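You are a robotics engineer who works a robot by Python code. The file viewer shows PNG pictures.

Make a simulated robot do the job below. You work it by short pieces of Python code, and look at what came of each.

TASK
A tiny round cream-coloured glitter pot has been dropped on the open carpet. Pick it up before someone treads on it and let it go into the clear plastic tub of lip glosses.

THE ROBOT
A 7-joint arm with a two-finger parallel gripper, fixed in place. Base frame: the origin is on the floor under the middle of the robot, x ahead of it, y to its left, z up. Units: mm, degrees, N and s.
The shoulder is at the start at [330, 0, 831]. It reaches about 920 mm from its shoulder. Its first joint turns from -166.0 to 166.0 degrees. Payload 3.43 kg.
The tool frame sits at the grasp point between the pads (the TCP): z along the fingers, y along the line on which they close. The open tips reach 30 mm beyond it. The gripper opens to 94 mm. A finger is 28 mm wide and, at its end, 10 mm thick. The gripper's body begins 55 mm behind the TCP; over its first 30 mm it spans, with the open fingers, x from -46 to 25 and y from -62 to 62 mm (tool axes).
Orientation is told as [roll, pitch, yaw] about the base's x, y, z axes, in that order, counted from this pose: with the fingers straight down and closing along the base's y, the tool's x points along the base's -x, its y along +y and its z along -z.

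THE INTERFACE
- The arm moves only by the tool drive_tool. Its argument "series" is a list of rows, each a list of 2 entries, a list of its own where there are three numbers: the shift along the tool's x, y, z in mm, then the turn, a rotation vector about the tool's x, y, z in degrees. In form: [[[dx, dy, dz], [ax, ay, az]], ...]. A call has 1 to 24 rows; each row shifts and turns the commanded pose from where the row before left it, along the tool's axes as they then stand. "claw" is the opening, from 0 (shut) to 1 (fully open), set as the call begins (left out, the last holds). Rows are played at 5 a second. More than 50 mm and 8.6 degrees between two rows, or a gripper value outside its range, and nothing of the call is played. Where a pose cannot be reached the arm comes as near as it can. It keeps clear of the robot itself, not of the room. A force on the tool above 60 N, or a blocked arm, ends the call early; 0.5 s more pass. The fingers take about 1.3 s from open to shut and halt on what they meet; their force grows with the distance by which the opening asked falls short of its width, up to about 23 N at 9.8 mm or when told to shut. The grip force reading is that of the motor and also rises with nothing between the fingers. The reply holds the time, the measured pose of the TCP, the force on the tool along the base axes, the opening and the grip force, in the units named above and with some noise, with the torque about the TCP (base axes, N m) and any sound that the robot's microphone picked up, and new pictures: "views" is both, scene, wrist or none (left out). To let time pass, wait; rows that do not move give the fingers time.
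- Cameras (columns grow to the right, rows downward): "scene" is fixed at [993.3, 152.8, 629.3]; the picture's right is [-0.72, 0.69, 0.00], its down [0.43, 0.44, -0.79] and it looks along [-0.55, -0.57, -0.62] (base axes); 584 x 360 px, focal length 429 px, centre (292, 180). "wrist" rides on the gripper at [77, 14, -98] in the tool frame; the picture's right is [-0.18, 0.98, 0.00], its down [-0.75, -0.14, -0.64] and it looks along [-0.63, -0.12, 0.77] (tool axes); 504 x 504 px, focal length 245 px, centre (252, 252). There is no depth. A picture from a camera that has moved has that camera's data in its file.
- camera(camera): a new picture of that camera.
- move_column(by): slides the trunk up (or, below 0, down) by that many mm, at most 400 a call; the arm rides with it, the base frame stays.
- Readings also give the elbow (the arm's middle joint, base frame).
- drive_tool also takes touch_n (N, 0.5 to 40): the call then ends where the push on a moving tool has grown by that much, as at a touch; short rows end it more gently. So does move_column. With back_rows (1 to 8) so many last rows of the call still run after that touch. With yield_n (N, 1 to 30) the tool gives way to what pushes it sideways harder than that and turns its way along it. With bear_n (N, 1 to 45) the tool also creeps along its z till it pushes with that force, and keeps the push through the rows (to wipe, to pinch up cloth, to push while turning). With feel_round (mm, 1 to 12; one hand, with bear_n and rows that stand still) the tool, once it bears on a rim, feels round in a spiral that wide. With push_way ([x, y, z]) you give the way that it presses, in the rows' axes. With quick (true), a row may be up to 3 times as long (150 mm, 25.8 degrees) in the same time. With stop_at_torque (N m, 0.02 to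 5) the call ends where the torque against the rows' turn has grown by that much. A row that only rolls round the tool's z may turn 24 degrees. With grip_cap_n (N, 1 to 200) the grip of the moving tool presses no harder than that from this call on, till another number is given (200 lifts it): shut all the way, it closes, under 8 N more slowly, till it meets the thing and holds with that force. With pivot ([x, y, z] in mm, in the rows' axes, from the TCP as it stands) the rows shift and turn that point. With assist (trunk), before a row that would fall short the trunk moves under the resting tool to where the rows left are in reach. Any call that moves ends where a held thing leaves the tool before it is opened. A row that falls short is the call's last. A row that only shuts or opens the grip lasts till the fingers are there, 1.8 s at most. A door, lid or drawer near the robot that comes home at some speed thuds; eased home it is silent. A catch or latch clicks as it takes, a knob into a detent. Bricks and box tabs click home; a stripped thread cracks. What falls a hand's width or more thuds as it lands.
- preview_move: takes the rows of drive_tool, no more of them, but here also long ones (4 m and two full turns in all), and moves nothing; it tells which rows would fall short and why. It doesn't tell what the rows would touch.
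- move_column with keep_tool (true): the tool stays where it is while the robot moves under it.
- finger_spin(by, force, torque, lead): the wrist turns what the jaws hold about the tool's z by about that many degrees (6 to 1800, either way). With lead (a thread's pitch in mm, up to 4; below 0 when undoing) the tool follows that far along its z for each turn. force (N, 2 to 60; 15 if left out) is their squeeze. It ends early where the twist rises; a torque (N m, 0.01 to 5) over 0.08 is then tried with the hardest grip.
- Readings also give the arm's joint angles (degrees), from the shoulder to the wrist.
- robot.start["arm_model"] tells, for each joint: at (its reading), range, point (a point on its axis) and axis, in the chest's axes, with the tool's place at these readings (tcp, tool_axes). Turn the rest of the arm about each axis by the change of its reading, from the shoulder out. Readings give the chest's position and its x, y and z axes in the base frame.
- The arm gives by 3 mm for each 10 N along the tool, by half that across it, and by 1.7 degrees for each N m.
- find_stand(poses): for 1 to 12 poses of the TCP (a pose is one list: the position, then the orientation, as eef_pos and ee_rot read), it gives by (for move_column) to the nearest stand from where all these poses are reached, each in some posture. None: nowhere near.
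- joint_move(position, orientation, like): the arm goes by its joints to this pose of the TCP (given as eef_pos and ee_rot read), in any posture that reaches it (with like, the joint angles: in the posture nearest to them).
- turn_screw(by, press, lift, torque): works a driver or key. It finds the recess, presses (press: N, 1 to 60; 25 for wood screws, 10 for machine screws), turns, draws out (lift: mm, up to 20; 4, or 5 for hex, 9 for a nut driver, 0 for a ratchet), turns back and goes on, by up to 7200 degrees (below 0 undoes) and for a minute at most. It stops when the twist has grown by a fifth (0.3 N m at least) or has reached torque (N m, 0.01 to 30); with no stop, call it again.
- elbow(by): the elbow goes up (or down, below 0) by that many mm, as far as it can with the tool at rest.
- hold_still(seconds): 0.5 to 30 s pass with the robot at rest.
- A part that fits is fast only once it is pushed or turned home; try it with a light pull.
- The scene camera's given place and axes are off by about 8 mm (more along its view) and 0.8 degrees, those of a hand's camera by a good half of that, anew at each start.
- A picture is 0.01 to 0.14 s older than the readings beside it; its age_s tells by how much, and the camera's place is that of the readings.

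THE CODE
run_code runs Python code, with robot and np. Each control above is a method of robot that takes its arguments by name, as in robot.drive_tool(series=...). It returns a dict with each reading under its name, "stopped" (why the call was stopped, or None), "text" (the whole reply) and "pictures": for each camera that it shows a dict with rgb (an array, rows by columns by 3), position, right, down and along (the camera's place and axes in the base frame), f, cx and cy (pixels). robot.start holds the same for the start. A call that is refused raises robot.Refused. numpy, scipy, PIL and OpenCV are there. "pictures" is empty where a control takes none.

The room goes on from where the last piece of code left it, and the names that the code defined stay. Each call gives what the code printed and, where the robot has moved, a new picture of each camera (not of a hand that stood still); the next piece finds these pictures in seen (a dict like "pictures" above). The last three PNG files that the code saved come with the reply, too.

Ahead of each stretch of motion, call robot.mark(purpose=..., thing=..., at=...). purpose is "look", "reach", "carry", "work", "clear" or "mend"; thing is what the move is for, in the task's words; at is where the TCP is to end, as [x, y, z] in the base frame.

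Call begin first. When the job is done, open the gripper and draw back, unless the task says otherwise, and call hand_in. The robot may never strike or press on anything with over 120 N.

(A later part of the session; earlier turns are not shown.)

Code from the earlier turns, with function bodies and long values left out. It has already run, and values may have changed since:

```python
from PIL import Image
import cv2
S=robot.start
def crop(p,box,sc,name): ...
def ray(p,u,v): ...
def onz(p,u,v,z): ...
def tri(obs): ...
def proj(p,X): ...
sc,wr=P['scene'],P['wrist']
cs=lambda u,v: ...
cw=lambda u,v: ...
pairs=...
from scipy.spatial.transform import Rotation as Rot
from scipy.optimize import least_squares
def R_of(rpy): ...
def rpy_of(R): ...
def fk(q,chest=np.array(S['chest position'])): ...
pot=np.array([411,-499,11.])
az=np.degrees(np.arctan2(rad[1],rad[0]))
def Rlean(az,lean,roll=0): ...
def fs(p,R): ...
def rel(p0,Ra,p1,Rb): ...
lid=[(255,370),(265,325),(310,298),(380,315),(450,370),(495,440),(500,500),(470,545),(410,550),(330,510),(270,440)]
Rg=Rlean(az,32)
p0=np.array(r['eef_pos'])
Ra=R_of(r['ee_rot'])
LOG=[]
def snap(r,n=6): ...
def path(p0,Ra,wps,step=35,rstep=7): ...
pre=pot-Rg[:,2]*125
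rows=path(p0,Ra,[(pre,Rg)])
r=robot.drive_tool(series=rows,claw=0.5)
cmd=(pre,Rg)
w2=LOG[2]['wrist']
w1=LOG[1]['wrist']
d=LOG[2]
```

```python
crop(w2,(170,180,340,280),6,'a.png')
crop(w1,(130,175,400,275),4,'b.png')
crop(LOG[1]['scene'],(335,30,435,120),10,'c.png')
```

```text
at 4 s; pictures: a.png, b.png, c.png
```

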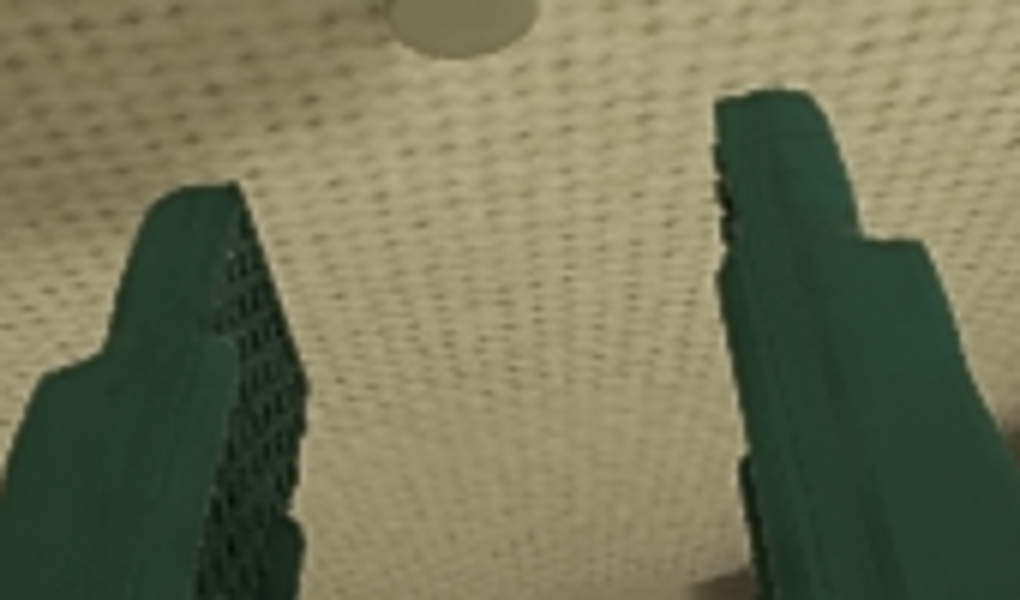

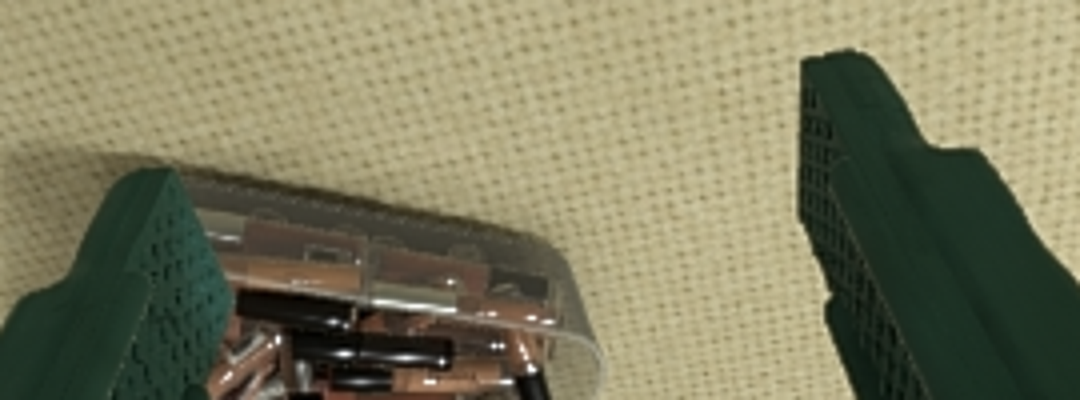

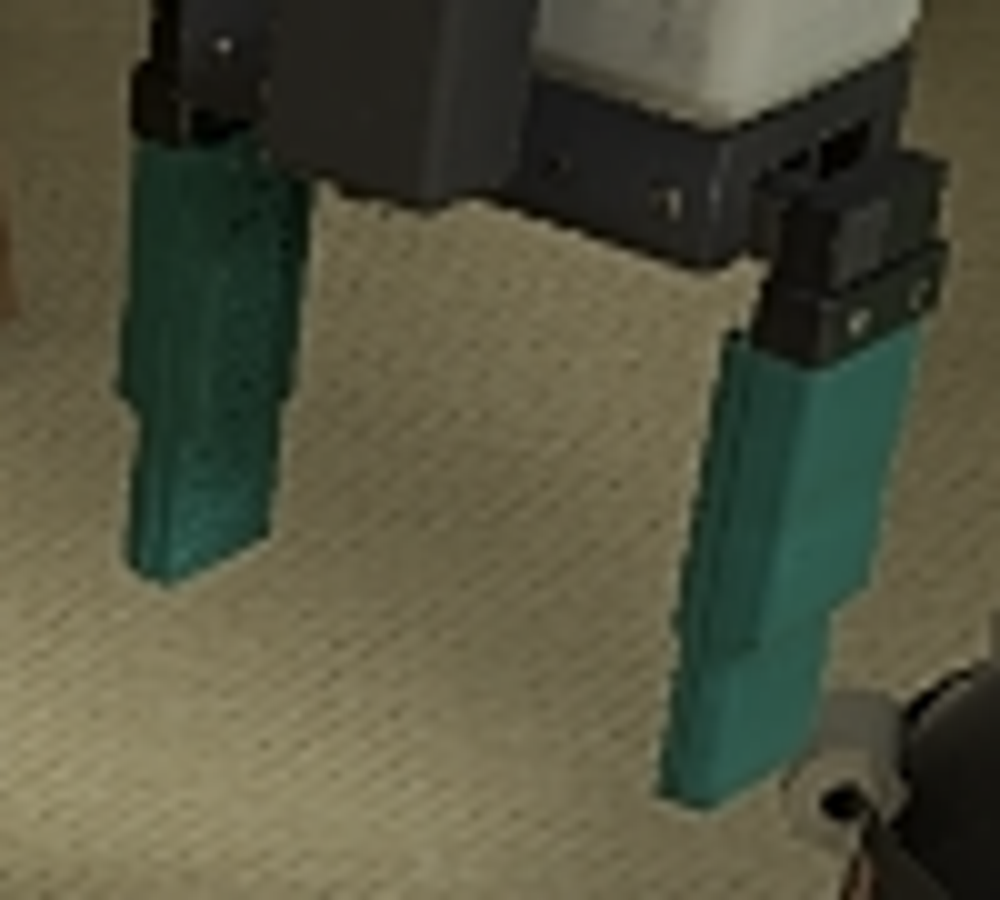

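```python
def adj(p,o):
    C=np.stack([p['right'],p['down'],p['along']],1)
    U,_,Vt=np.linalg.svd(C);C=U@Vt
    C2=C@Rot.from_rotvec(np.radians(o[3:6])).as_matrix()
    q=dict(p);q['position']=np.array(p['position'])+C@o[:3];q['right'],q['down'],q['along']=C2.T
    return q
# finger obs: (log,cam,xsign,ysign,outer,u,v)
FO=[(2,'wrist',1,-1,0,170+236/6,180+182/6),(2,'wrist',-1,-1,0,170+308/6,180+385/6),(2,'wrist',1,1,0,170+715/6,180+102/6),
(1,'wrist',1,-1,0,130+173/4,175+168/4),(1,'wrist',-1,-1,0,130+235/4,175+298/4),(1,'wrist',1,1,0,130+802/4,175+61/4),(1,'wrist',-1,1,0,130+799/4,175+215/4),
(1,'scene',-1,-1,0,351.8,88.5),(1,'scene',1,-1,0,361.8,83.5),(1,'scene',-1,1,0,400.7,109.5),(1,'scene',-1,1,8,405.8,111),
(2,'scene',-1,1,8,255+217/9,85+450/9),(2,'scene',1,1,8,255+285/9,85+525/9),(2,'scene',1,-1,0,255+420/9,85+425/9)]
# circle obs: (log,cam,top?,pts)
cp=lambda x0,y0,s,l:[(x0+u/s,y0+v/s) for u,v in l]
CO=[(2,'wrist',1,cp(220,145,16,[(235,610),(270,550),(350,500),(460,480),(560,497),(620,540),(637,585),(600,650),(520,698),(410,718),(310,697),(255,655)])),
(2,'wrist',0,cp(220,145,16,[(225,200),(290,143),(400,112),(490,118),(555,160)])),
(1,'wrist',1,cp(26,100,16,[(238,400),(262,345),(320,332),(400,355),(470,420),(510,500),(500,565),(430,587),(340,555),(270,485)])),
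(1,'wrist',0,cp(26,100,16,[(480,268),(560,300),(630,375),(655,450)])),
(0,'wrist',1,cp(36,98,16,lid)),
(0,'wrist',0,cp(36,98,16,[(470,250),(550,285),(615,355)])),
(2,'scene',0,cp(255,85,9,[(158,640),(175,655),(200,657),(225,648)]))]
# point obs
PO={'lidc':[(0,'scene',256+408/20,133+290/20)]}
PT={k:[(0,'scene')+cs(*a)[1:],(0,'wrist')+cw(*b)[1:]] for k,(a,b) in pairs.items()}
PT['leg1']=[(0,'scene',154,193),(0,'wrist',115,257),(2,'wrist',471,186)]
PT['leg2']=[(0,'scene',163.5,170),(0,'wrist',77,242.5),(2,'wrist',398.5,212)]
PT['stain']=[(2,'scene',255+768/9,85+658/9),(0,'wrist',95,18),(1,'wrist',86,13)]
def solve(verbose=True):
    keys=list(PT)
    X0=[tri([(LOG[i][c],u,v) for i,c,u,v in PT[k]])[0] for k in keys]
    def res(x):
        off={'wrist':x[:6],'scene':x[6:12]};px,py,h,rr,z0,fw,fz,fy=x[12:20]
        cams={(i,c):adj(LOG[i][c],off[c]) for i in range(len(LOG)) for c in off}
        e=list(x[:3]/3)+list(x[3:6]/.35)+list(x[6:9]/[6,6,10])+list(x[9:12]/.6)+[z0/2,(fw-13.5)/1,(fz-29.5)/.7,fy/1]
        for i,c,sx,sy,o,u,v in FO:
            d=LOG[i];e+=list((proj(cams[i,c],d['p']+d['R']@[sx*fw,sy*(d['w']/2+o+fy),fz])-[u,v])/.7)
        for i,c,top,pts in CO:
            for u,v in pts:
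                X=onz(cams[i,c],u,v,z0+h*top);dist=(X-cams[i,c]['position'])@cams[i,c]['along']
                e.append((np.hypot(X[0]-px,X[1]-py)-rr)/(dist/cams[i,c]['f']*.9))
        for j,k in enumerate(keys):
            X=x[20+3*j:23+3*j];s=1 if k in('leg1','leg2','stain') else 2
            for i,c,u,v in PT[k]: e+=list((proj(cams[i,c],X)-[u,v])/s)
            if s==1:e.append((X[2]-z0)/.5)
        return np.array(e)
    x0=np.r_[np.zeros(12),408,-503,24,11,0,14,30,0,np.ravel(X0)]
    s=least_squares(res,x0,loss='soft_l1');sd=np.sqrt(np.diag(np.linalg.inv(s.jac.T@s.jac)))
    if verbose:
        with np.printoptions(precision=2): print(s.x[:6],s.x[6:12],s.x[12:20],sd[12:20],np.sqrt(np.mean(s.fun**2)),sep='\n')
        print(s.fun)
    return s.x
X=solve()
print(np.linalg.norm([X[12]-330.4,X[13]-.1,X[14]+X[16]-805.3]))
```

```text
[-0.75 -3.22 -6.85  0.12 -0.38  0.05]
[ 1.66 -0.08  7.98 -0.74  0.45  0.05]
[ 402.44 -501.68   24.71   11.34    0.91   13.52   29.67    0.82]
[0.38 1.79 0.51 0.22 1.48 0.33 0.68 0.34]
0.5971504340690944
[-0.3 -1.1 -2.3  0.4 -1.1  0.2  0.3 -0.   0.8 -1.2  0.7  0.1  0.5  0.
  0.2  0.8  0.   1.9 -0.1  2.6 -0.3  1.8  0.1 -1.2 -0.1 -0.4 -0.  -1.5
  0.4 -1.6  0.  -0.1  0.4 -0.2 -0.  -0.3 -1.   0.2 -0.4 -0.8  0.4 -0.2
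 -0.1  0.3  0.4 -0.1 -0.1  0.   0.   0.   0.1 -0.2 -0.1  0.2  0.1 -0.
  0.1  0.   0.1  0.4 -0.2  0.7  0.2 -0.5 -0.5 -0.7 -0.4  0.   0.3  0.8
  0.9 -0.  -0.6 -1.  -0.7 -1.1 -0.5  0.3  0.7  0.8  0.9  0.7  0.4 -0.1
 -0.7 -1.   0.1  0.2  0.5 -0.5 -0.4 -0.4 -0.3 -0.1 -0.1  0.2 -0.2  0.1
  0.1 -0.2  0.2  0.2  0.1 -0.2  0.2  0.3  0.2 -0.4  0.3  0.1  0.1 -0.1
  0.1  0.3  0.2 -0.4  0.3 -0.1 -0.1  0.1 -0.1 -0.1 -0.1  0.1 -0.1  0.1
  0.1 -0.1  0.1  0.3  0.2 -0.5  0.4  0.3  0.3 -0.3  0.3  0.   0.  -0.1
  0.1  0.1 -0.7  0.4  0.7 -0.1 -0.2 -0.1 -0.  -1.1  0.4 -0.3  0.2  0.3
 -0.1  0.4  0.4 -0.5 -1.4  0.2  1.9  0. ]
929.985652198415
at 4 s; pictures: none, as the robot has not moved
```

```python
sh=np.array(r['chest position'])
aim=np.array([X[12],X[13],20.]);u=(aim-sh)/np.linalg.norm(aim-sh)
az2=np.degrees(np.arctan2(u[1],u[0]));ln=np.degrees(np.arccos(-u[2]));print(az2,ln)
Rg=Rlean(az2,ln)
for D in (905,906,907,908,909,910,911,912,914,918):
    rows=path(cmd[0],cmd[1],[(sh+u*870,Rg)],step=25)+path(sh+u*870,Rg,[(sh+u*D,Rg)],step=10)
    print(D,sh+u*D,robot.preview_move(series=rows)['text'])
```

```text
-81.83038102049196 32.84284080238148
905 [ 400.1 -485.7   45. ] every row is in reach
906 [ 400.2 -486.3   44.1] every row is in reach
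907 [ 400.3 -486.8   43.3] every row is in reach
908 [ 400.4 -487.3   42.4] every row is in reach
909 [ 400.5 -487.9   41.6] would fall short: row 7 (row 7: the arm is stretched; short by 5.0 mm and 0.0 degrees; no clear posture reaches the last pose from here; with assist the robot looks for a place from which the rows are in reach)
910 [ 400.5 -488.4   40.8] would fall short: row 7 (row 7: the arm is stretched; short by 5.0 mm and 0.0 degrees; no clear posture reaches the last pose from here; with assist the robot looks for a place from which the rows are in reach)
911 [ 400.6 -489.    39.9] would fall short: row 8 (row 8: the arm is stretched; short by 6.0 mm and 0.0 degrees; no clear posture reaches the last pose from here; with assist the robot looks for a place from which the rows are in reach)
912 [ 400.7 -489.5   39.1] would fall short: row 8 (row 8: the arm is stretched; short by 7.0 mm and 0.0 degrees; no clear posture reaches the last pose from here; with assist the robot looks for a place from which the rows are in reach)
914 [ 400.8 -490.6   37.4] would fall short: row 8 (row 8: the arm is stretched; short by 8.0 mm and 0.0 degrees; no clear posture reaches the last pose from here; with assist the robot looks for a place from which the rows are in reach)
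918 [ 401.1 -492.7   34. ] would fall short: row 7, 8 (row 7: the arm is stretched; short by 4.0 mm and 0.0 degrees; no clear posture reaches the last pose from here; with assist the robot looks for a place from which the rows are in reach)
at 4 s; pictures: scene, wrist
```

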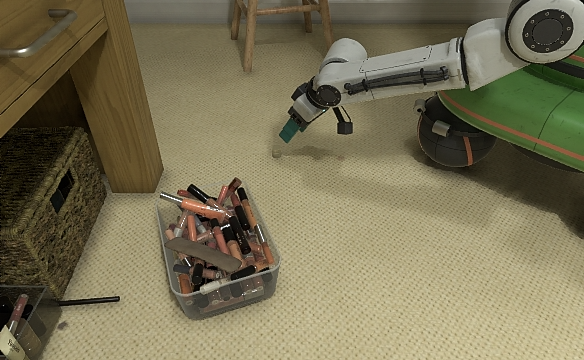

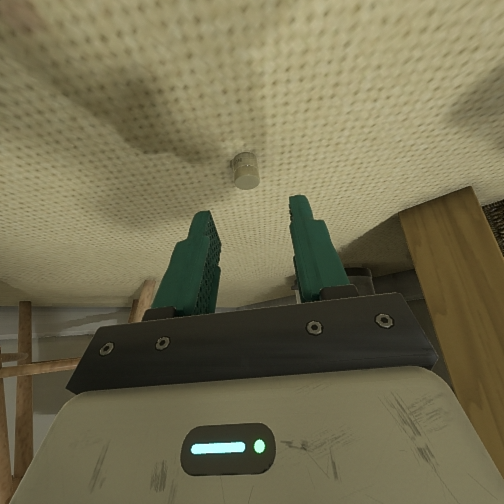

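```python
g=sh+u*907.5
rows=path(cmd[0],cmd[1],[(sh+u*875,Rg)],step=22)+path(sh+u*875,Rg,[(sh+u*899,Rg)],step=12)+path(sh+u*899,Rg,[(g,Rg)],step=4.5)
robot.mark(purpose="reach",thing="glitter pot",at=[float(v) for v in g])
r=robot.drive_tool(series=rows,claw=0.42)
cmd=(g,Rg)
print(r['text'],np.linalg.norm(np.array(r['eef_pos'])-sh))
d=snap(r)
crop(d['wrist'],(180,170,330,290),7,'a.png')
crop(d['scene'],(245,110,335,180),11,'b.png')
```

```text
time_s: 6.0
eef_pos: [400.9, -485.1, 42.7]
ee_rot: [0.2, -32.6, -82.1]
wrist_force: [0.2, 0.0, 0.6]
moment: [-0.01, -0.01, -0.01]
grip_width: 39.7
gripper_force: 0.1
joint angles: [64.8, 26.4, 41.9, 12.4, -51.8, -4.1, 24.5]
elbow: [388.1, -178.3, 486.3]
joints allow a turn about the tool's z of: [0.0, 0.0]
trunk travel left (down, up): [0.0, 610.0]
chest position: [330.3, -0.4, 805.7]
chest axes: [[1.0, 0.0001, -0.0001], [-0.0001, 1.0, 0.0001], [0.0001, -0.0001, 1.0]] 906.6135064072231
at 6 s; pictures: scene, wrist, a.png, b.png
```

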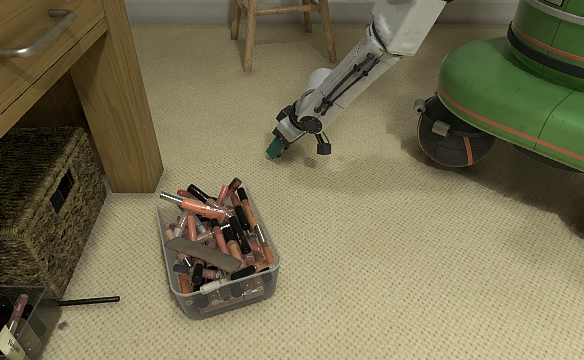

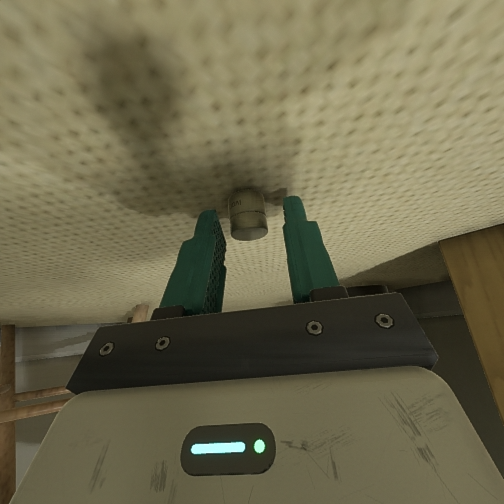

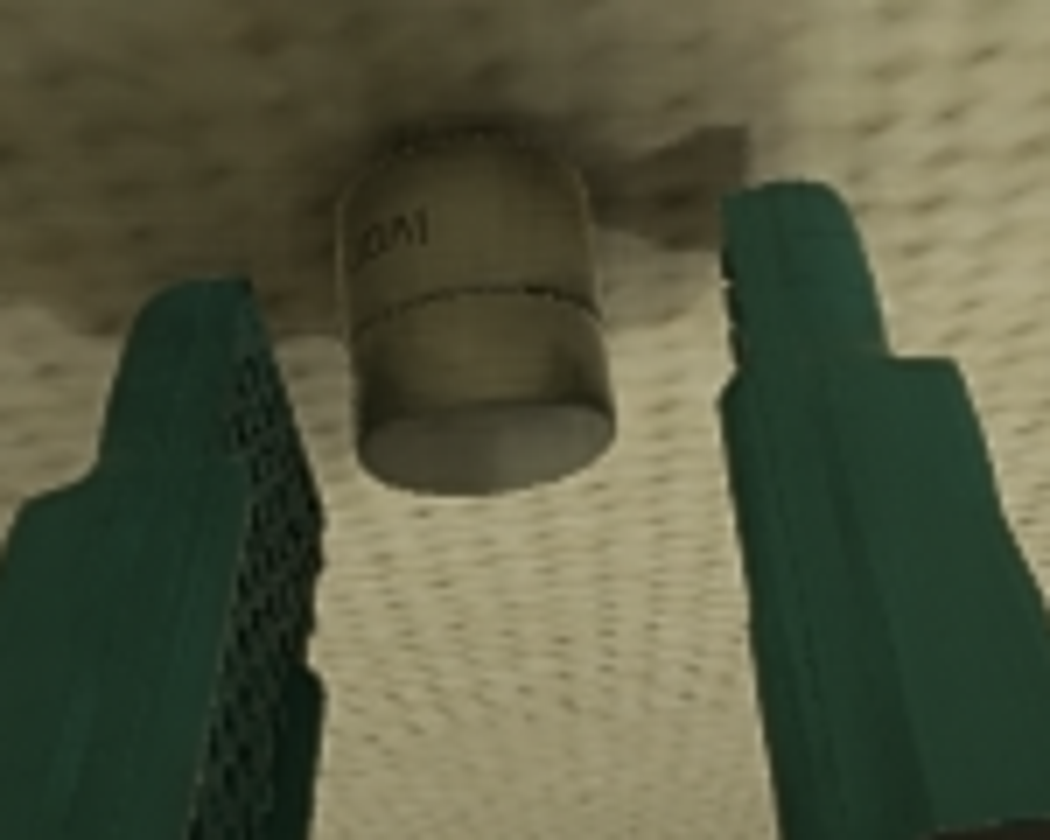

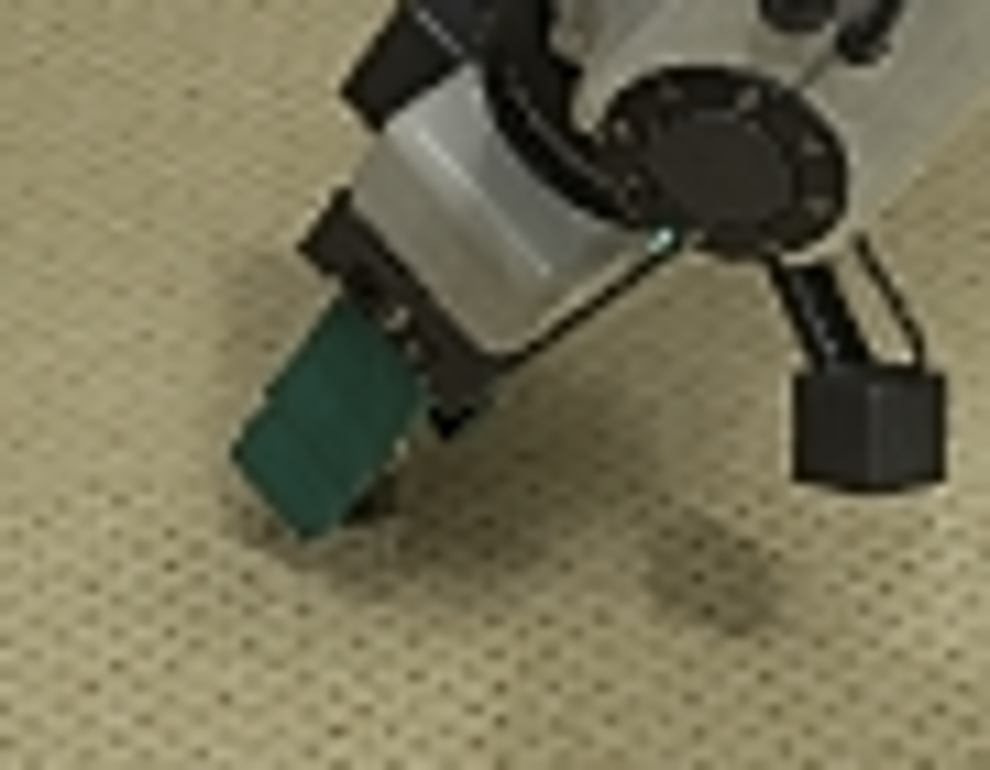

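```python
CO+=[(3,'wrist',1,cp(180,170,7,[(358,452),(390,422),(470,403),(550,399),(600,408),(615,428),(585,466),(520,490),(450,495),(390,482)])),
(3,'wrist',0,cp(180,170,7,[(370,165),(410,140),(460,130),(520,135),(565,160)]))]
FO+=[(3,'wrist',1,-1,0,180+247/7,170+278/7),(3,'wrist',-1,-1,0,180+326/7,170+520/7),(3,'wrist',1,1,0,180+722/7,170+196/7),
(3,'scene',-1,1,8,245+230/11,110+455/11),(3,'scene',1,1,8,245+305/11,110+543/11)]
X=solve()
d=LOG[3]
for nm,z in(('top',X[14]+X[16]),('bottom',X[16])): print(nm,d['R'].T@(np.array([X[12],X[13],z])-d['p']))
```

```text
[ 2.2  -3.36 -2.36  0.33 -1.3   0.02]
[ 2.75 -3.3   8.95 -0.94  0.33  0.36]
[ 400.4  -507.09   25.76   11.32   -3.52   13.17   29.99   -0.01]
[0.4  1.51 0.39 0.21 1.12 0.26 0.88 0.38]
0.9664417010280932
[ 0.7 -1.1 -0.8  0.9 -3.7  0.1  0.5 -0.5  0.9 -1.6  0.5  0.6 -1.8 -0.3
  0.7 -0.  -0.9  1.9 -0.5  2.6 -2.6  1.6 -1.6 -0.9 -1.3 -0.3 -0.3 -2.4
  0.9 -1.9  0.6  0.3  0.6  0.1 -0.4 -0.6 -1.3 -0.1  0.3 -0.8  0.8 -0.6
 -0.3  0.2  3.3 -0.3  3.4 -0.3  1.9  0.  -0.1  0.2  0.4  0.2 -1.4 -1.5
 -0.5  0.7  1.7  2.1  2.2  1.3  0.6 -0.1 -1.2 -1.7 -1.7 -1.5 -0.5  0.8
  1.1  0.9  0.3 -0.4 -0.4 -0.6 -0.3  0.1  0.4  1.   1.1  0.1 -1.  -1.6
 -1.2 -0.8 -0.2  0.4  0.7  0.8  0.9  0.6  0.3 -0.1 -0.5 -0.6  0.1 -0.2
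 -0.1 -1.1 -0.7 -0.4  0.1  2.6  2.  -0.8 -0.8  0.  -1.1 -1.9 -0.4  0.4
  0.7  0.9  1.5  0.9 -0.4 -2.  -0.1 -0.1  0.2 -0.2  0.1  0.1 -0.2  0.2
  0.1  0.1 -0.1  0.1  0.2  0.2 -0.3  0.3  0.   0.  -0.   0.   0.2  0.2
 -0.3  0.3 -0.1 -0.1  0.2 -0.2 -0.1 -0.1  0.1 -0.1 -0.  -0.   0.  -0.
  0.3  0.2 -0.4  0.4  0.3  0.3 -0.3  0.3  0.   0.  -0.   0.  -0.1 -0.5
  0.7  0.3 -0.2 -0.1  0.  -0.3 -0.9  1.1 -0.9  0.1  0.6 -0.1  0.2  0.4
 -0.3 -1.6  0.1  1.6  0. ]
top [-7.3 -3.6 28.9]
bottom [ 6.6 -3.7 50.6]
at 6 s; pictures: none, as the robot has not moved
```

```python
def ortho(p,x0,x1,y0,y1,s,z=0):
    xs=np.arange(x0,x1,1/s);ys=np.arange(y0,y1,1/s)
    G=np.stack(list(np.meshgrid(xs,ys))+[np.full((len(ys),len(xs)),z)],-1)
    uv=proj(p,G)-.5
    bad=((G-p['position'])@p['along'])<1;uv[bad]=-10
    return cv2.remap(np.array(p['rgb'],np.float32),uv[...,0].astype(np.float32),uv[...,1].astype(np.float32),cv2.INTER_CUBIC)
ims=[ortho(adj(LOG[i]['wrist'],X[:6]),270,530,-580,-350,2.5) for i in (1,2,3)]
Image.fromarray(np.clip(np.hstack(ims),0,255).astype(np.uint8)).save('a.png')
Image.fromarray(np.clip(ortho(adj(LOG[1]['wrist'],X[:6]),200,800,-650,350,1.3),0,255).astype(np.uint8)).save('b.png')
for i in (1,2,3):
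    x,R,pts=fk(LOG[i]['q'],sh);print(x,LOG[i]['p'],np.linalg.norm(x-sh),np.linalg.norm(pts[5]-sh),np.degrees(np.arccos((pts[5]-sh)@R[:,2]/np.linalg.norm(pts[5]-sh))))
    print(LOG[i]['R'].T@(LOG[i]['wrist']['position']-LOG[i]['p']))
print(robot.camera(camera='wrist')['text'])
```

```text
[ 451.4 -194.   329.8] [ 451.3 -195.2  329.8] 527.6507005703323 354.40144886520704 40.31970451570006
[ 76.3  15.7 -98.3]
[ 401.  -434.6  117.3] [ 399.  -434.3  116.9] 816.8879899298986 611.9081712619094 0.9236051052416477
[ 76.6  15.7 -96.7]
[ 401.2 -485.5   43.7] [ 400.9 -485.1   42.7] 906.0413067695724 701.0417183361446 0.1326716124282037
[ 77.   13.4 -97.6]
taken
at 6 s; pictures: a.png, b.png
```

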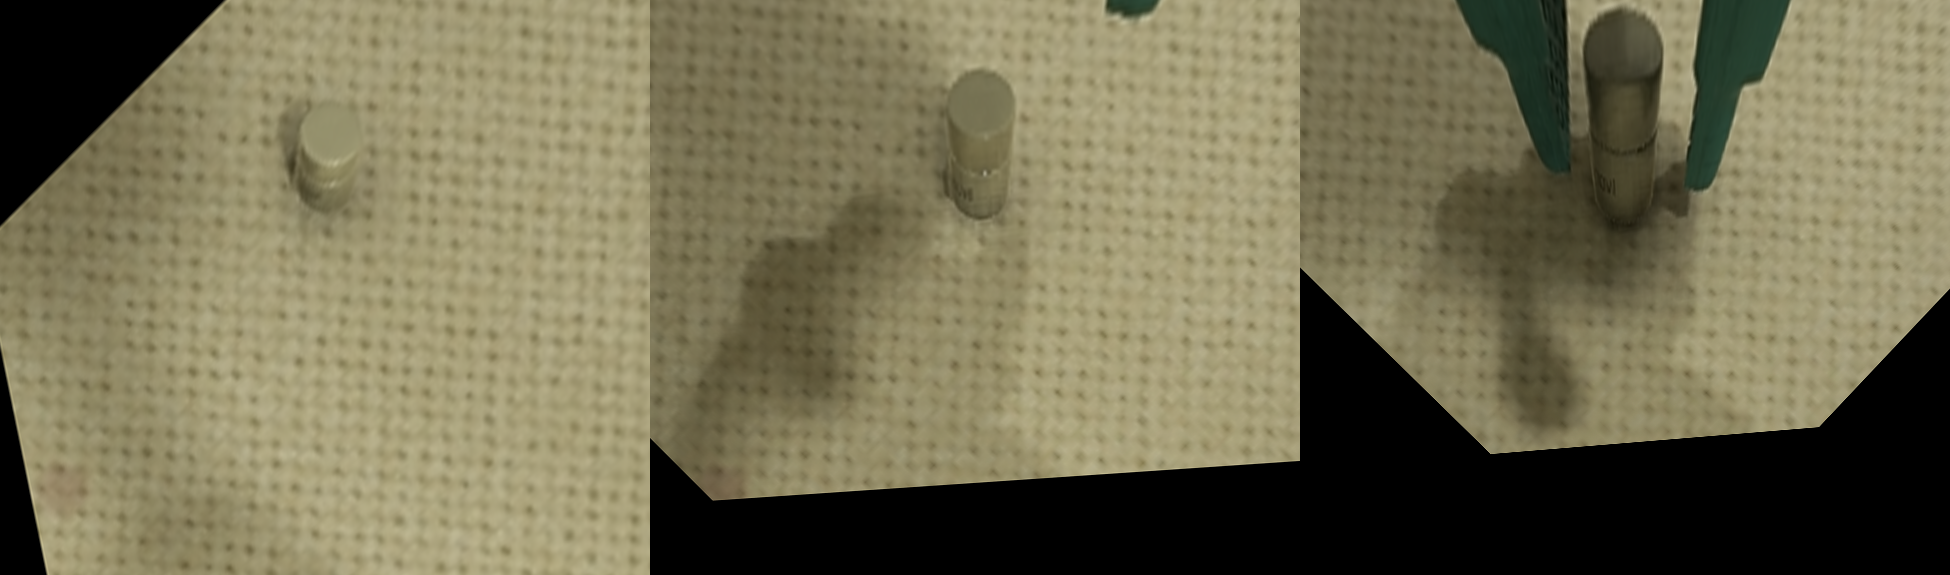

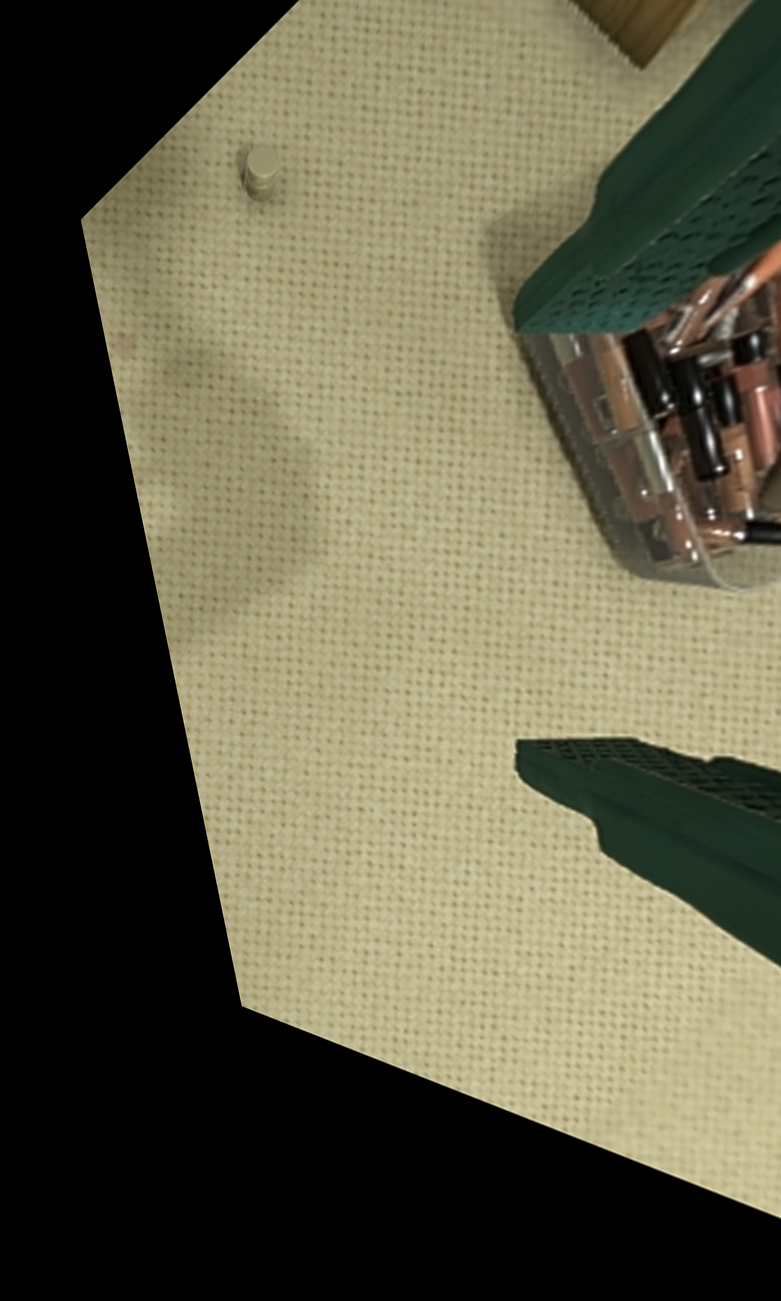

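```python
q=list(LOG[3]['q'])
for q5 in range(-160,161,20):
    row=[]
    for q4 in (2,6,10,14,18,22,26,30,35):
        qq=list(q);qq[3]=q4;qq[4]=q5
        row.append(np.linalg.norm(fk(qq,sh)[2][5]-sh)+205)
    print(q5,np.array(row))
# noise on camera pose
ps=[robot.camera(camera='wrist')['pictures']['wrist'] for i in range(4)]
with np.printoptions(precision=4):
    for p in ps: print(p['position'],p['along'])
```

```text
-160 [908.6 909.6 909.7 908.9 907.3 904.9 901.6 897.4 891.1]
-140 [908.3 908.5 907.9 906.4 904.1 900.9 896.9 892.1 884.9]
-120 [908.  907.7 906.5 904.5 901.7 898.  893.4 888.1 880.2]
-100 [907.9 907.3 905.8 903.5 900.4 896.4 891.6 885.9 877.7]
-80 [907.9 907.3 905.8 903.5 900.4 896.4 891.6 885.9 877.7]
-60 [908.  907.7 906.5 904.5 901.7 898.  893.5 888.1 880.2]
-40 [908.3 908.5 907.9 906.4 904.1 900.9 896.9 892.1 884.9]
-20 [908.6 909.6 909.7 908.9 907.3 904.9 901.6 897.5 891.1]
0 [909.  910.8 911.7 911.8 911.  909.3 906.9 903.5 898.2]
20 [909.4 912.  913.7 914.6 914.6 913.8 912.1 909.5 905.2]
40 [909.8 913.1 915.5 917.1 917.8 917.6 916.6 914.8 911.2]
60 [910.1 913.9 916.8 918.9 920.1 920.5 920.  918.6 915.7]
80 [910.2 914.3 917.5 919.9 921.4 922.  921.8 920.7 918. ]
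100 [910.2 914.3 917.5 919.9 921.4 922.  921.8 920.7 918. ]
120 [910.1 913.9 916.8 918.9 920.1 920.5 920.  918.6 915.7]
140 [909.8 913.1 915.5 917.1 917.8 917.6 916.6 914.7 911.2]
160 [909.4 912.  913.7 914.6 914.6 913.7 912.  909.5 905.1]
[ 397.7 -366.9   83.5] [ 0.0188 -0.9524 -0.3044]
[ 397.7 -366.9   83.5] [ 0.0188 -0.9524 -0.3044]
[ 397.7 -366.9   83.5] [ 0.0188 -0.9524 -0.3044]
[ 397.7 -366.9   83.5] [ 0.0188 -0.9524 -0.3044]
at 6 s; pictures: none, as the robot has not moved
```

```python
def hp(im):
    g=im.mean(2).astype(np.float32);b=cv2.GaussianBlur(g,(0,0),8)
    return cv2.GaussianBlur(g/(b+1)-1,(0,0),1.5)
s_=2.5;x0_,y0_=270,-580
cs_=[adj(LOG[i]['wrist'],X[:6]) for i in (1,2,3)]
H=[hp(i) for i in ims]
FM=[]
for cy in range(90,430,55):
    for cx in range(90,600,55):
        T=H[1][cy-30:cy+30,cx-30:cx+30]
        if ims[1][cy-40:cy+40,cx-40:cx+40].min()<30 or (abs(cx-330)<80 and cy<260): continue
        ob=[(2,cx,cy)];info=[]
        for j,lg,ex in((0,1,(-4,-5)),(2,3,(-7,8))):
            if ims[j][cy-40:cy+40,cx-40:cx+40].min()<30: continue
            W=H[j][cy-46:cy+46,cx-46:cx+46]
            m=cv2.matchTemplate(W,T,cv2.TM_CCOEFF_NORMED);_,mx,_,l=cv2.minMaxLoc(m)
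            info.append((lg,l[0]-16,l[1]-16,round(mx,2)))
            if mx>.6: ob.append((lg,cx+l[0]-16,cy+l[1]-16))
        print(cx,cy,info)
        if len(ob)>1: FM.append([(lg,'wrist')+tuple(proj(cs_[lg-1],[x0_+(a-.5)/s_,y0_+(b-.5)/s_,0])) for lg,a,b in ob])
```

```text
90 90 [(3, 6, 7, 0.98)]
145 90 [(3, 5, 7, 0.98)]
200 90 []
420 90 [(1, -2, -13, 0.96)]
475 90 [(1, 0, -13, 0.97), (3, -3, 10, 0.46)]
530 90 [(1, 1, -13, 0.96), (3, -4, 9, 0.97)]
585 90 [(1, 2, -13, 0.95), (3, -5, 9, 0.97)]
90 145 [(3, 6, 6, 0.98)]
145 145 [(3, 5, 6, 0.9)]
200 145 [(1, -7, -12, 0.97)]
420 145 [(1, -2, -11, 0.97)]
475 145 [(1, -1, -11, 0.98), (3, -3, 7, 0.97)]
530 145 [(1, 1, -11, 0.96), (3, -4, 7, 0.98)]
585 145 [(1, 2, -10, 0.97), (3, -5, 7, 0.98)]
90 200 [(3, 5, 4, 0.97)]
145 200 [(1, -8, -9, 0.95), (3, 4, 4, 0.74)]
200 200 [(1, -7, -9, 0.83), (3, 3, 5, 0.72)]
420 200 [(1, -2, -9, 0.96)]
475 200 [(1, -1, -8, 0.96), (3, -3, 5, 0.97)]
530 200 [(1, 0, -8, 0.97), (3, -4, 5, 0.98)]
585 200 [(1, 1, -8, 0.96), (3, -5, 6, 0.98)]
90 255 [(1, -8, -7, 0.86), (3, 5, 3, 0.89)]
145 255 [(1, -8, -7, 0.89), (3, 4, 4, 0.83)]
200 255 [(1, -7, -7, 0.95), (3, 3, 3, 0.9)]
420 255 [(1, -3, -7, 0.96), (3, -1, 4, 0.94)]
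475 255 [(1, -2, -7, 0.97), (3, -2, 4, 0.97)]
530 255 [(1, -1, -7, 0.96), (3, -4, 4, 0.98)]
585 255 [(1, 1, -6, 0.97), (3, -5, 4, 0.98)]
90 310 [(1, -8, -6, 0.88)]
145 310 [(1, -8, -6, 0.98), (3, 4, 2, 0.98)]
200 310 [(1, -7, -6, 0.98), (3, 3, 2, 0.86)]
255 310 [(1, -6, -5, 0.98), (3, 3, 2, 0.88)]
310 310 [(1, -5, -5, 0.98), (3, 1, 2, 0.95)]
365 310 [(1, -4, -5, 0.95), (3, 0, 3, 0.84)]
420 310 [(1, -3, -5, 0.98), (3, -1, 3, 0.95)]
475 310 [(1, -3, -5, 0.97), (3, -2, 2, 0.98)]
530 310 [(1, -1, -4, 0.97), (3, -4, 3, 0.98)]
585 310 [(1, 0, -4, 0.98)]
90 365 [(1, -8, -4, 0.92)]
145 365 [(1, -8, -4, 0.95)]
200 365 [(1, -7, -4, 0.95), (3, 3, 1, 0.79)]
255 365 [(1, -6, -4, 0.98), (3, 2, 1, 0.8)]
310 365 [(1, -6, -4, 0.98), (3, 1, 1, 0.98)]
365 365 [(1, -5, -4, 0.95), (3, 0, 1, 0.94)]
420 365 [(1, -4, -3, 0.98), (3, -1, 1, 0.96)]
475 365 [(1, -3, -3, 0.98), (3, -2, 2, 0.98)]
530 365 [(1, -2, -3, 0.98)]
585 365 [(1, -1, -3, 0.97)]
90 420 [(1, -8, -3, 0.98)]
145 420 [(1, -8, -3, 0.97)]
200 420 [(1, -7, -3, 0.98)]
255 420 [(1, -6, -2, 0.98)]
310 420 [(1, -6, -2, 0.99)]
365 420 [(1, -5, -2, 0.94)]
420 420 [(1, -4, -2, 0.98)]
475 420 [(1, -3, -1, 0.97)]
530 420 [(1, -3, -1, 0.98)]
585 420 [(1, -2, -1, 0.97)]
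at 6 s; pictures: none, as the robot has not moved
```

```python
# nominal hand camera in tool axes
Cn=np.mean([d['R'].T@np.stack([d['wrist'][k] for k in('right','down','along')],1) for d in LOG],0)
U,_,Vt=np.linalg.svd(Cn);Cn=U@Vt;tn=np.array([76.8,14.4,-97.8])
def solve2(freef=False):
    keys=list(PT);n=len(LOG)
    X0=[tri([(LOG[i][c],u,v) for i,c,u,v in PT[k]])[0] for k in keys]
    base=[]
    for d in LOG:
        w=adj(d['wrist'],np.zeros(6));Rw=np.stack([w['right'],w['down'],w['along']],1)@Cn.T
        base.append((w['position']-Rw@tn,Rw))
    def build(x):
        cams={};poses=[]
        for i in range(n):
            e=x[23+6*i:29+6*i];p=base[i][0]+e[:3];R=Rot.from_rotvec(np.radians(e[3:])).as_matrix()@base[i][1];poses.append((p,R))
            w=dict(LOG[i]['wrist']);w['position']=p+R@tn;w['right'],w['down'],w['along']=(R@Cn).T
            w['f']=w['f']*(1+x[20]/100);w['cx']+=x[21];w['cy']+=x[22]
            cams[i,'wrist']=adj(w,x[:6]);cams[i,'scene']=adj(LOG[i]['scene'],x[6:12])
        return cams,poses
    def res(x):
        px,py,h,rr,z0,fw,fz,fy=x[12:20];cams,poses=build(x)
        e=list(x[:3]/[3,3,5])+list(x[3:6]/.45)+list(x[6:9]/[6,6,10])+list(x[9:12]/.6)+[z0/2,(fw-13.5)/1,(fz-29.7)/.5,fy/1]+list(x[20:23]/(np.array([1.5,3,3]) if freef else .01))
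        for i in range(n):
            e+=list(x[23+6*i:26+6*i]/.8)+list(x[26+6*i:29+6*i]/.15)+list((poses[i][0]-LOG[i]['p'])/1.)
        for i,c,sx,sy,o,u,v in FO:
            p,R=poses[i];e+=list((proj(cams[i,c],p+R@[sx*fw,sy*(LOG[i]['w']/2+o+fy),fz])-[u,v])/.7)
        for i,c,top,pts in CO:
            for u,v in pts:
                Y=onz(cams[i,c],u,v,z0+h*top);dist=(Y-cams[i,c]['position'])@cams[i,c]['along']
                e.append((np.hypot(Y[0]-px,Y[1]-py)-rr)/(dist/cams[i,c]['f']*.9))
        for j,k in enumerate(keys):
            Y=x[23+6*n+3*j:26+6*n+3*j];s=1 if k in('leg1','leg2','stain') else 2
            for i,c,u,v in PT[k]: e+=list((proj(cams[i,c],Y)-[u,v])/s)
            if s==1:e.append((Y[2]-z0)/.5)
        for ob in FM:
            Y=[onz(cams[i,c],u,v,z0)[:2] for i,c,u,v in ob]
            for y in Y[1:]: e+=list((y-Y[0])/.25)
        return np.array(e)
    x0=np.r_[np.zeros(12),402,-503,24,11,0,14,30,0,0,0,0,np.zeros(6*n),np.ravel(X0)]
    s=least_squares(res,x0,loss='soft_l1');sd=np.sqrt(np.diag(np.linalg.inv(s.jac.T@s.jac)))
    x=s.x;cams,poses=build(x)
    with np.printoptions(precision=2): print(x[:6],x[6:12],x[12:23],sd[12:23],x[23:23+6*n].reshape(-1,6),np.sqrt(np.mean(s.fun**2)),sep='\n')
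    p,R=poses[3];print('tcp',p)
    for nm,z in(('top',x[14]+x[16]),('bottom',x[16])): print(nm,R.T@(np.array([x[12],x[13],z])-p))
    return x,cams,poses
_=solve2(True)
X2,cams,poses=solve2()
```

```text
[ 0.22 -3.13 -7.63  0.13 -0.32  0.02]
[ 1.23  1.21  3.07 -0.73  0.43  0.07]
[ 401.94 -501.86   25.93   11.23   -0.44   13.51   29.68    1.03   -0.08
   -0.14   -0.15]
[0.64 1.25 0.26 0.2  0.94 0.2  0.48 0.23 0.33 0.33 0.98]
[[-0.18 -0.57  1.13 -0.03  0.07 -0.05]
 [-0.08 -0.29 -0.42  0.09 -0.03  0.07]
 [-0.53  0.3  -0.08  0.01  0.    0.01]
 [ 0.39 -0.09  0.5  -0.05  0.02 -0.06]]
0.6516454827406517
tcp [ 400.7 -485.3   43.1]
top [-4.5 -1.2 23.8]
bottom [ 9.5 -1.2 45.6]
[ 0.26 -3.07 -7.75  0.11 -0.31  0.02]
[ 1.27  1.13  3.36 -0.73  0.43  0.06]
[ 401.94 -501.75   25.9    11.22   -0.37   13.51   29.67    1.03   -0.
   -0.      0.  ]
[0.63 1.11 0.24 0.2  0.85 0.2  0.48 0.22 0.01 0.01 0.01]
[[-0.2  -0.58  1.15 -0.04  0.08 -0.05]
 [-0.05 -0.3  -0.4   0.08 -0.01  0.07]
 [-0.54  0.32 -0.11  0.   -0.    0.02]
 [ 0.38 -0.09  0.5  -0.06  0.02 -0.06]]
0.6528257939205591
tcp [ 400.7 -485.3   43.1]
top [-4.4 -1.2 23.7]
bottom [ 9.6 -1.2 45.5]
at 6 s; pictures: none, as the robot has not moved
```

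```python
g2=cmd[0]+Rg@[0,-1.0,0]
robot.mark(purpose="reach",thing="glitter pot",at=[float(v) for v in g2])
Z=[[0,0,0],[0,0,0]]
r=robot.drive_tool(series=[[[0,-1.0,0],[0,0,0]]]+[Z]*6,claw=0,grip_cap_n=8)
cmd=(g2,Rg)
print(r['text'])
d=snap(r)
crop(d['wrist'],(180,170,330,290),7,'a.png')
crop(d['scene'],(145,165,295,325),7,'b.png')
```

```text
time_s: 7.7
eef_pos: [399.8, -485.2, 43.9]
ee_rot: [0.2, -32.7, -82.0]
wrist_force: [-0.4, 0.0, -0.1]
mean force: [0.07, 0.0, -0.01]
moment: [0.01, 0.0, 0.01]
grip_width: 23.3
gripper_force: 6.3
joint angles: [65.2, 26.5, 41.9, 12.1, -51.7, -3.9, 24.1]
elbow: [389.0, -179.5, 486.5]
joints allow a turn about the tool's z of: [0.0, 0.0]
trunk travel left (down, up): [0.0, 610.0]
chest position: [330.3, -0.5, 805.7]
chest axes: [[1.0, 0.0, -0.0001], [0.0, 1.0, 0.0001], [0.0001, -0.0001, 1.0]]
at 8 s; pictures: scene, wrist, a.png, b.png
```

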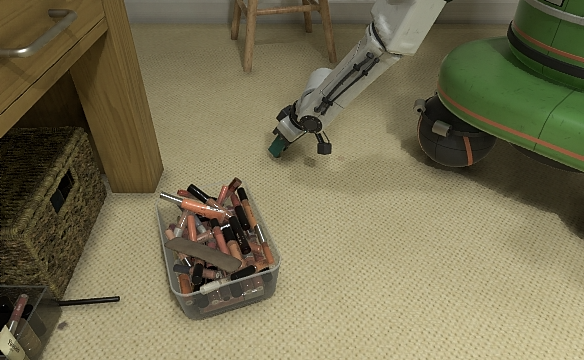

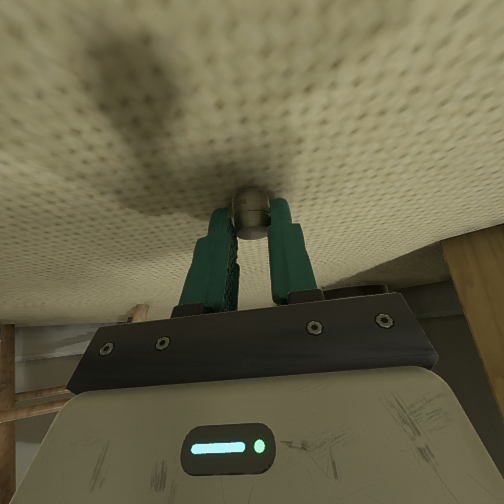

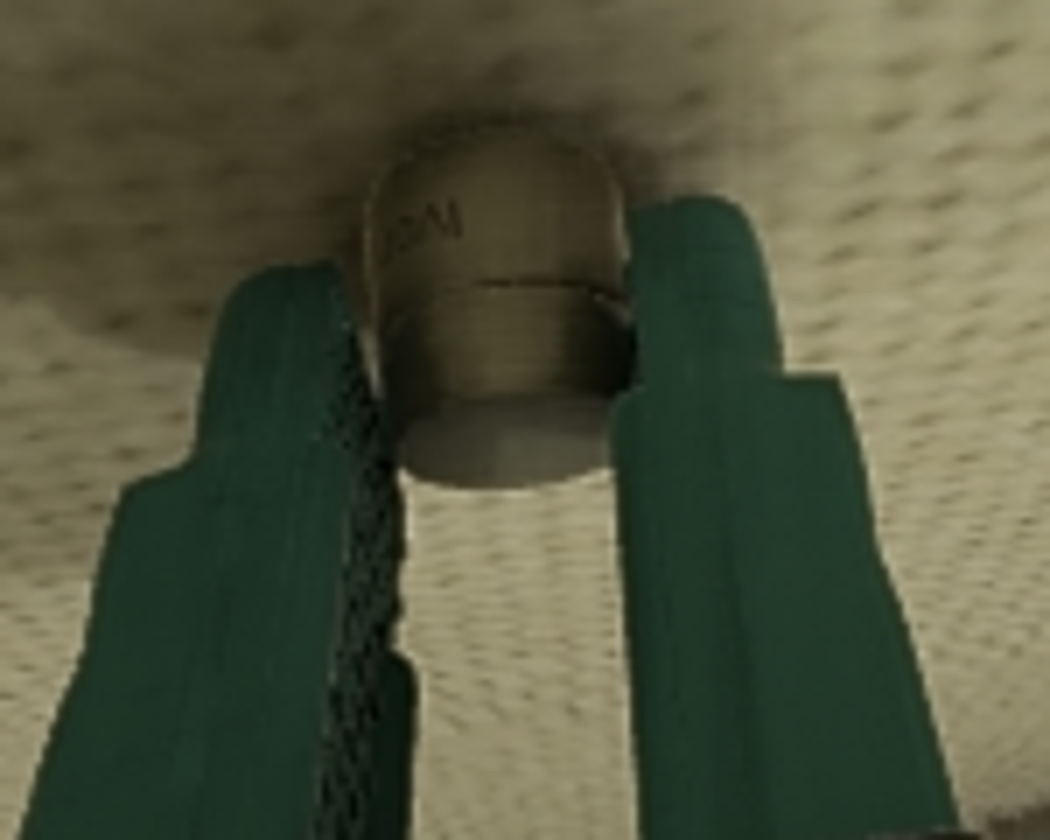

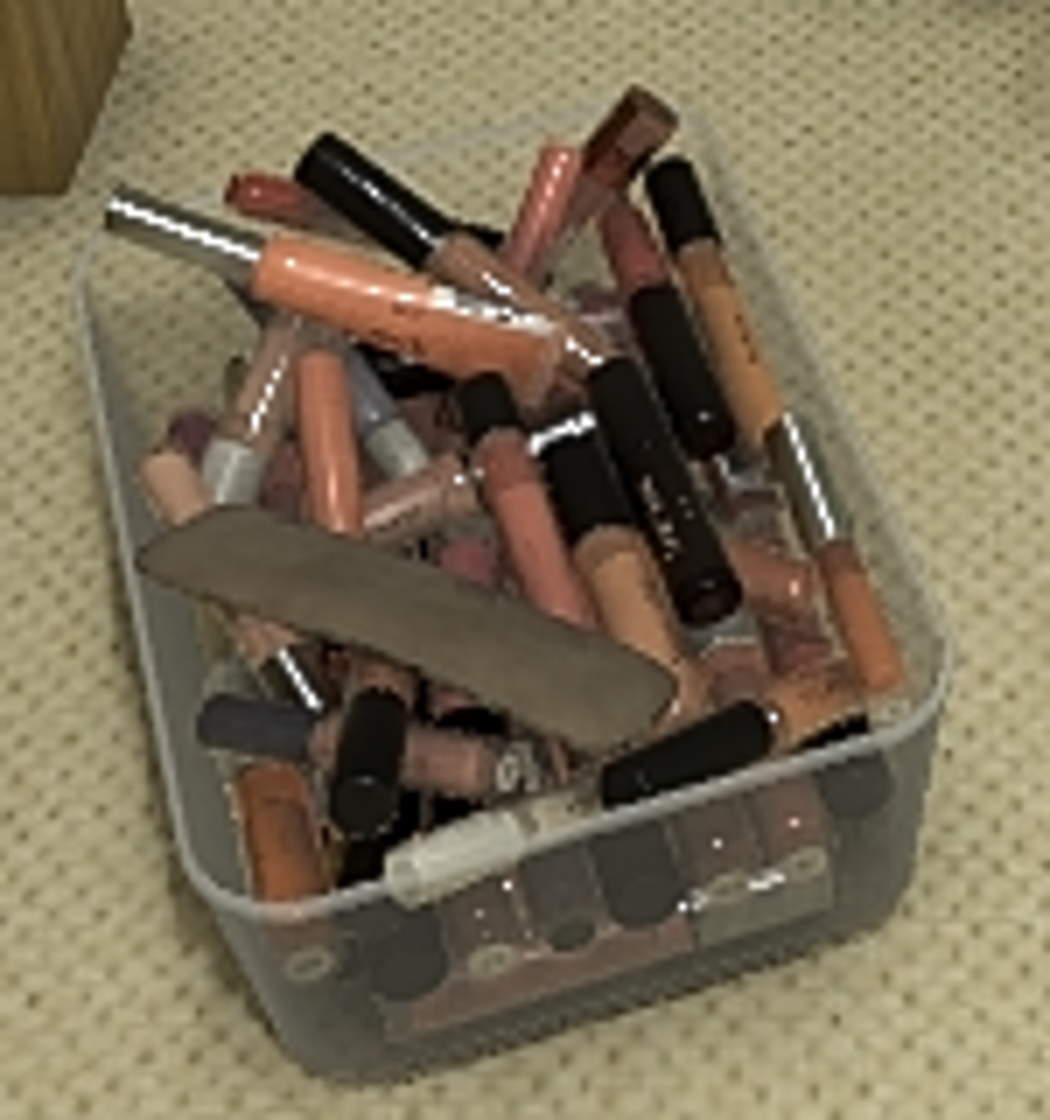

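```python
for k,ob in PT.items(): print(k,tri([(cams[i,c],u,v) for i,c,u,v in ob])[0])
scc=cams[0,'scene']
c7=lambda u,v:(scc,145+u/7,165+v/7)
for z in (80,90): print(z,[onz(*c7(*a),z) for a in [(70,250),(690,70),(965,700),(205,930)]])
for nm,a in (('mid',(420,420)),('mid2',(450,550)),('corner',(750,620)),('farleft',(180,370))):
    print(nm,[onz(*c7(*a),z) for z in (40,55,70)])
o=[ortho(adj(LOG[3]['scene'],X2[6:12]),560,870,-490,-170,2.5,z=65),ortho(cams[1,'wrist'],560,870,-490,-170,2.5,z=65)]
Image.fromarray(np.clip(np.hstack(o),0,255).astype(np.uint8)).save('a.png')
```

```text
buf1 [ 798.8 -346.4   92.9]
buf2 [ 770.3 -359.9   79.8]
buf3 [ 719.  -241.6   72.1]
buf4 [ 748.8 -228.8   82.3]
blk [ 694.3 -262.8   63.6]
blkcap [ 754.3 -221.7   81.7]
white [ 802.4 -240.5   74.5]
blk2 [ 802.7 -247.7   94.6]
corner [ 680.8 -188.7   88.6]
corner2 [ 836.3 -251.9   86.4]
pinkcap [ 698.8 -346.3   83.9]
peach [ 770.3 -393.2   71.7]
leg1 [ 697.4 -589.3   -0.9]
leg2 [ 636.8 -651.7   -1.2]
stain [ 296.  -382.3    0. ]
80 [array([ 746.6, -471. ,   80. ]), array([ 573.9, -415.2,   80. ]), array([ 679.2, -185.6,   80. ]), array([ 841. , -253.7,   80. ])]
90 [array([ 751.1, -459.6,   90. ]), array([ 581.5, -404.8,   90. ]), array([ 684.9, -179.4,   90. ]), array([ 843.7, -246.2,   90. ])]
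mid [array([ 696.2, -386.9,   40. ]), array([ 703.8, -373.1,   55. ]), array([ 711.3, -359.3,   70. ])]
mid2 [array([ 718.9, -341.5,   40. ]), array([ 725.8, -328.8,   55. ]), array([ 732.8, -316.2,   70. ])]
corner [array([ 677.9, -268. ,   40. ]), array([ 685.9, -257.2,   55. ]), array([ 693.9, -246.5,   70. ])]
farleft [array([ 733. , -450.1,   40. ]), array([ 739.6, -434.7,   55. ]), array([ 746.2, -419.3,   70. ])]
at 8 s; pictures: a.png
```

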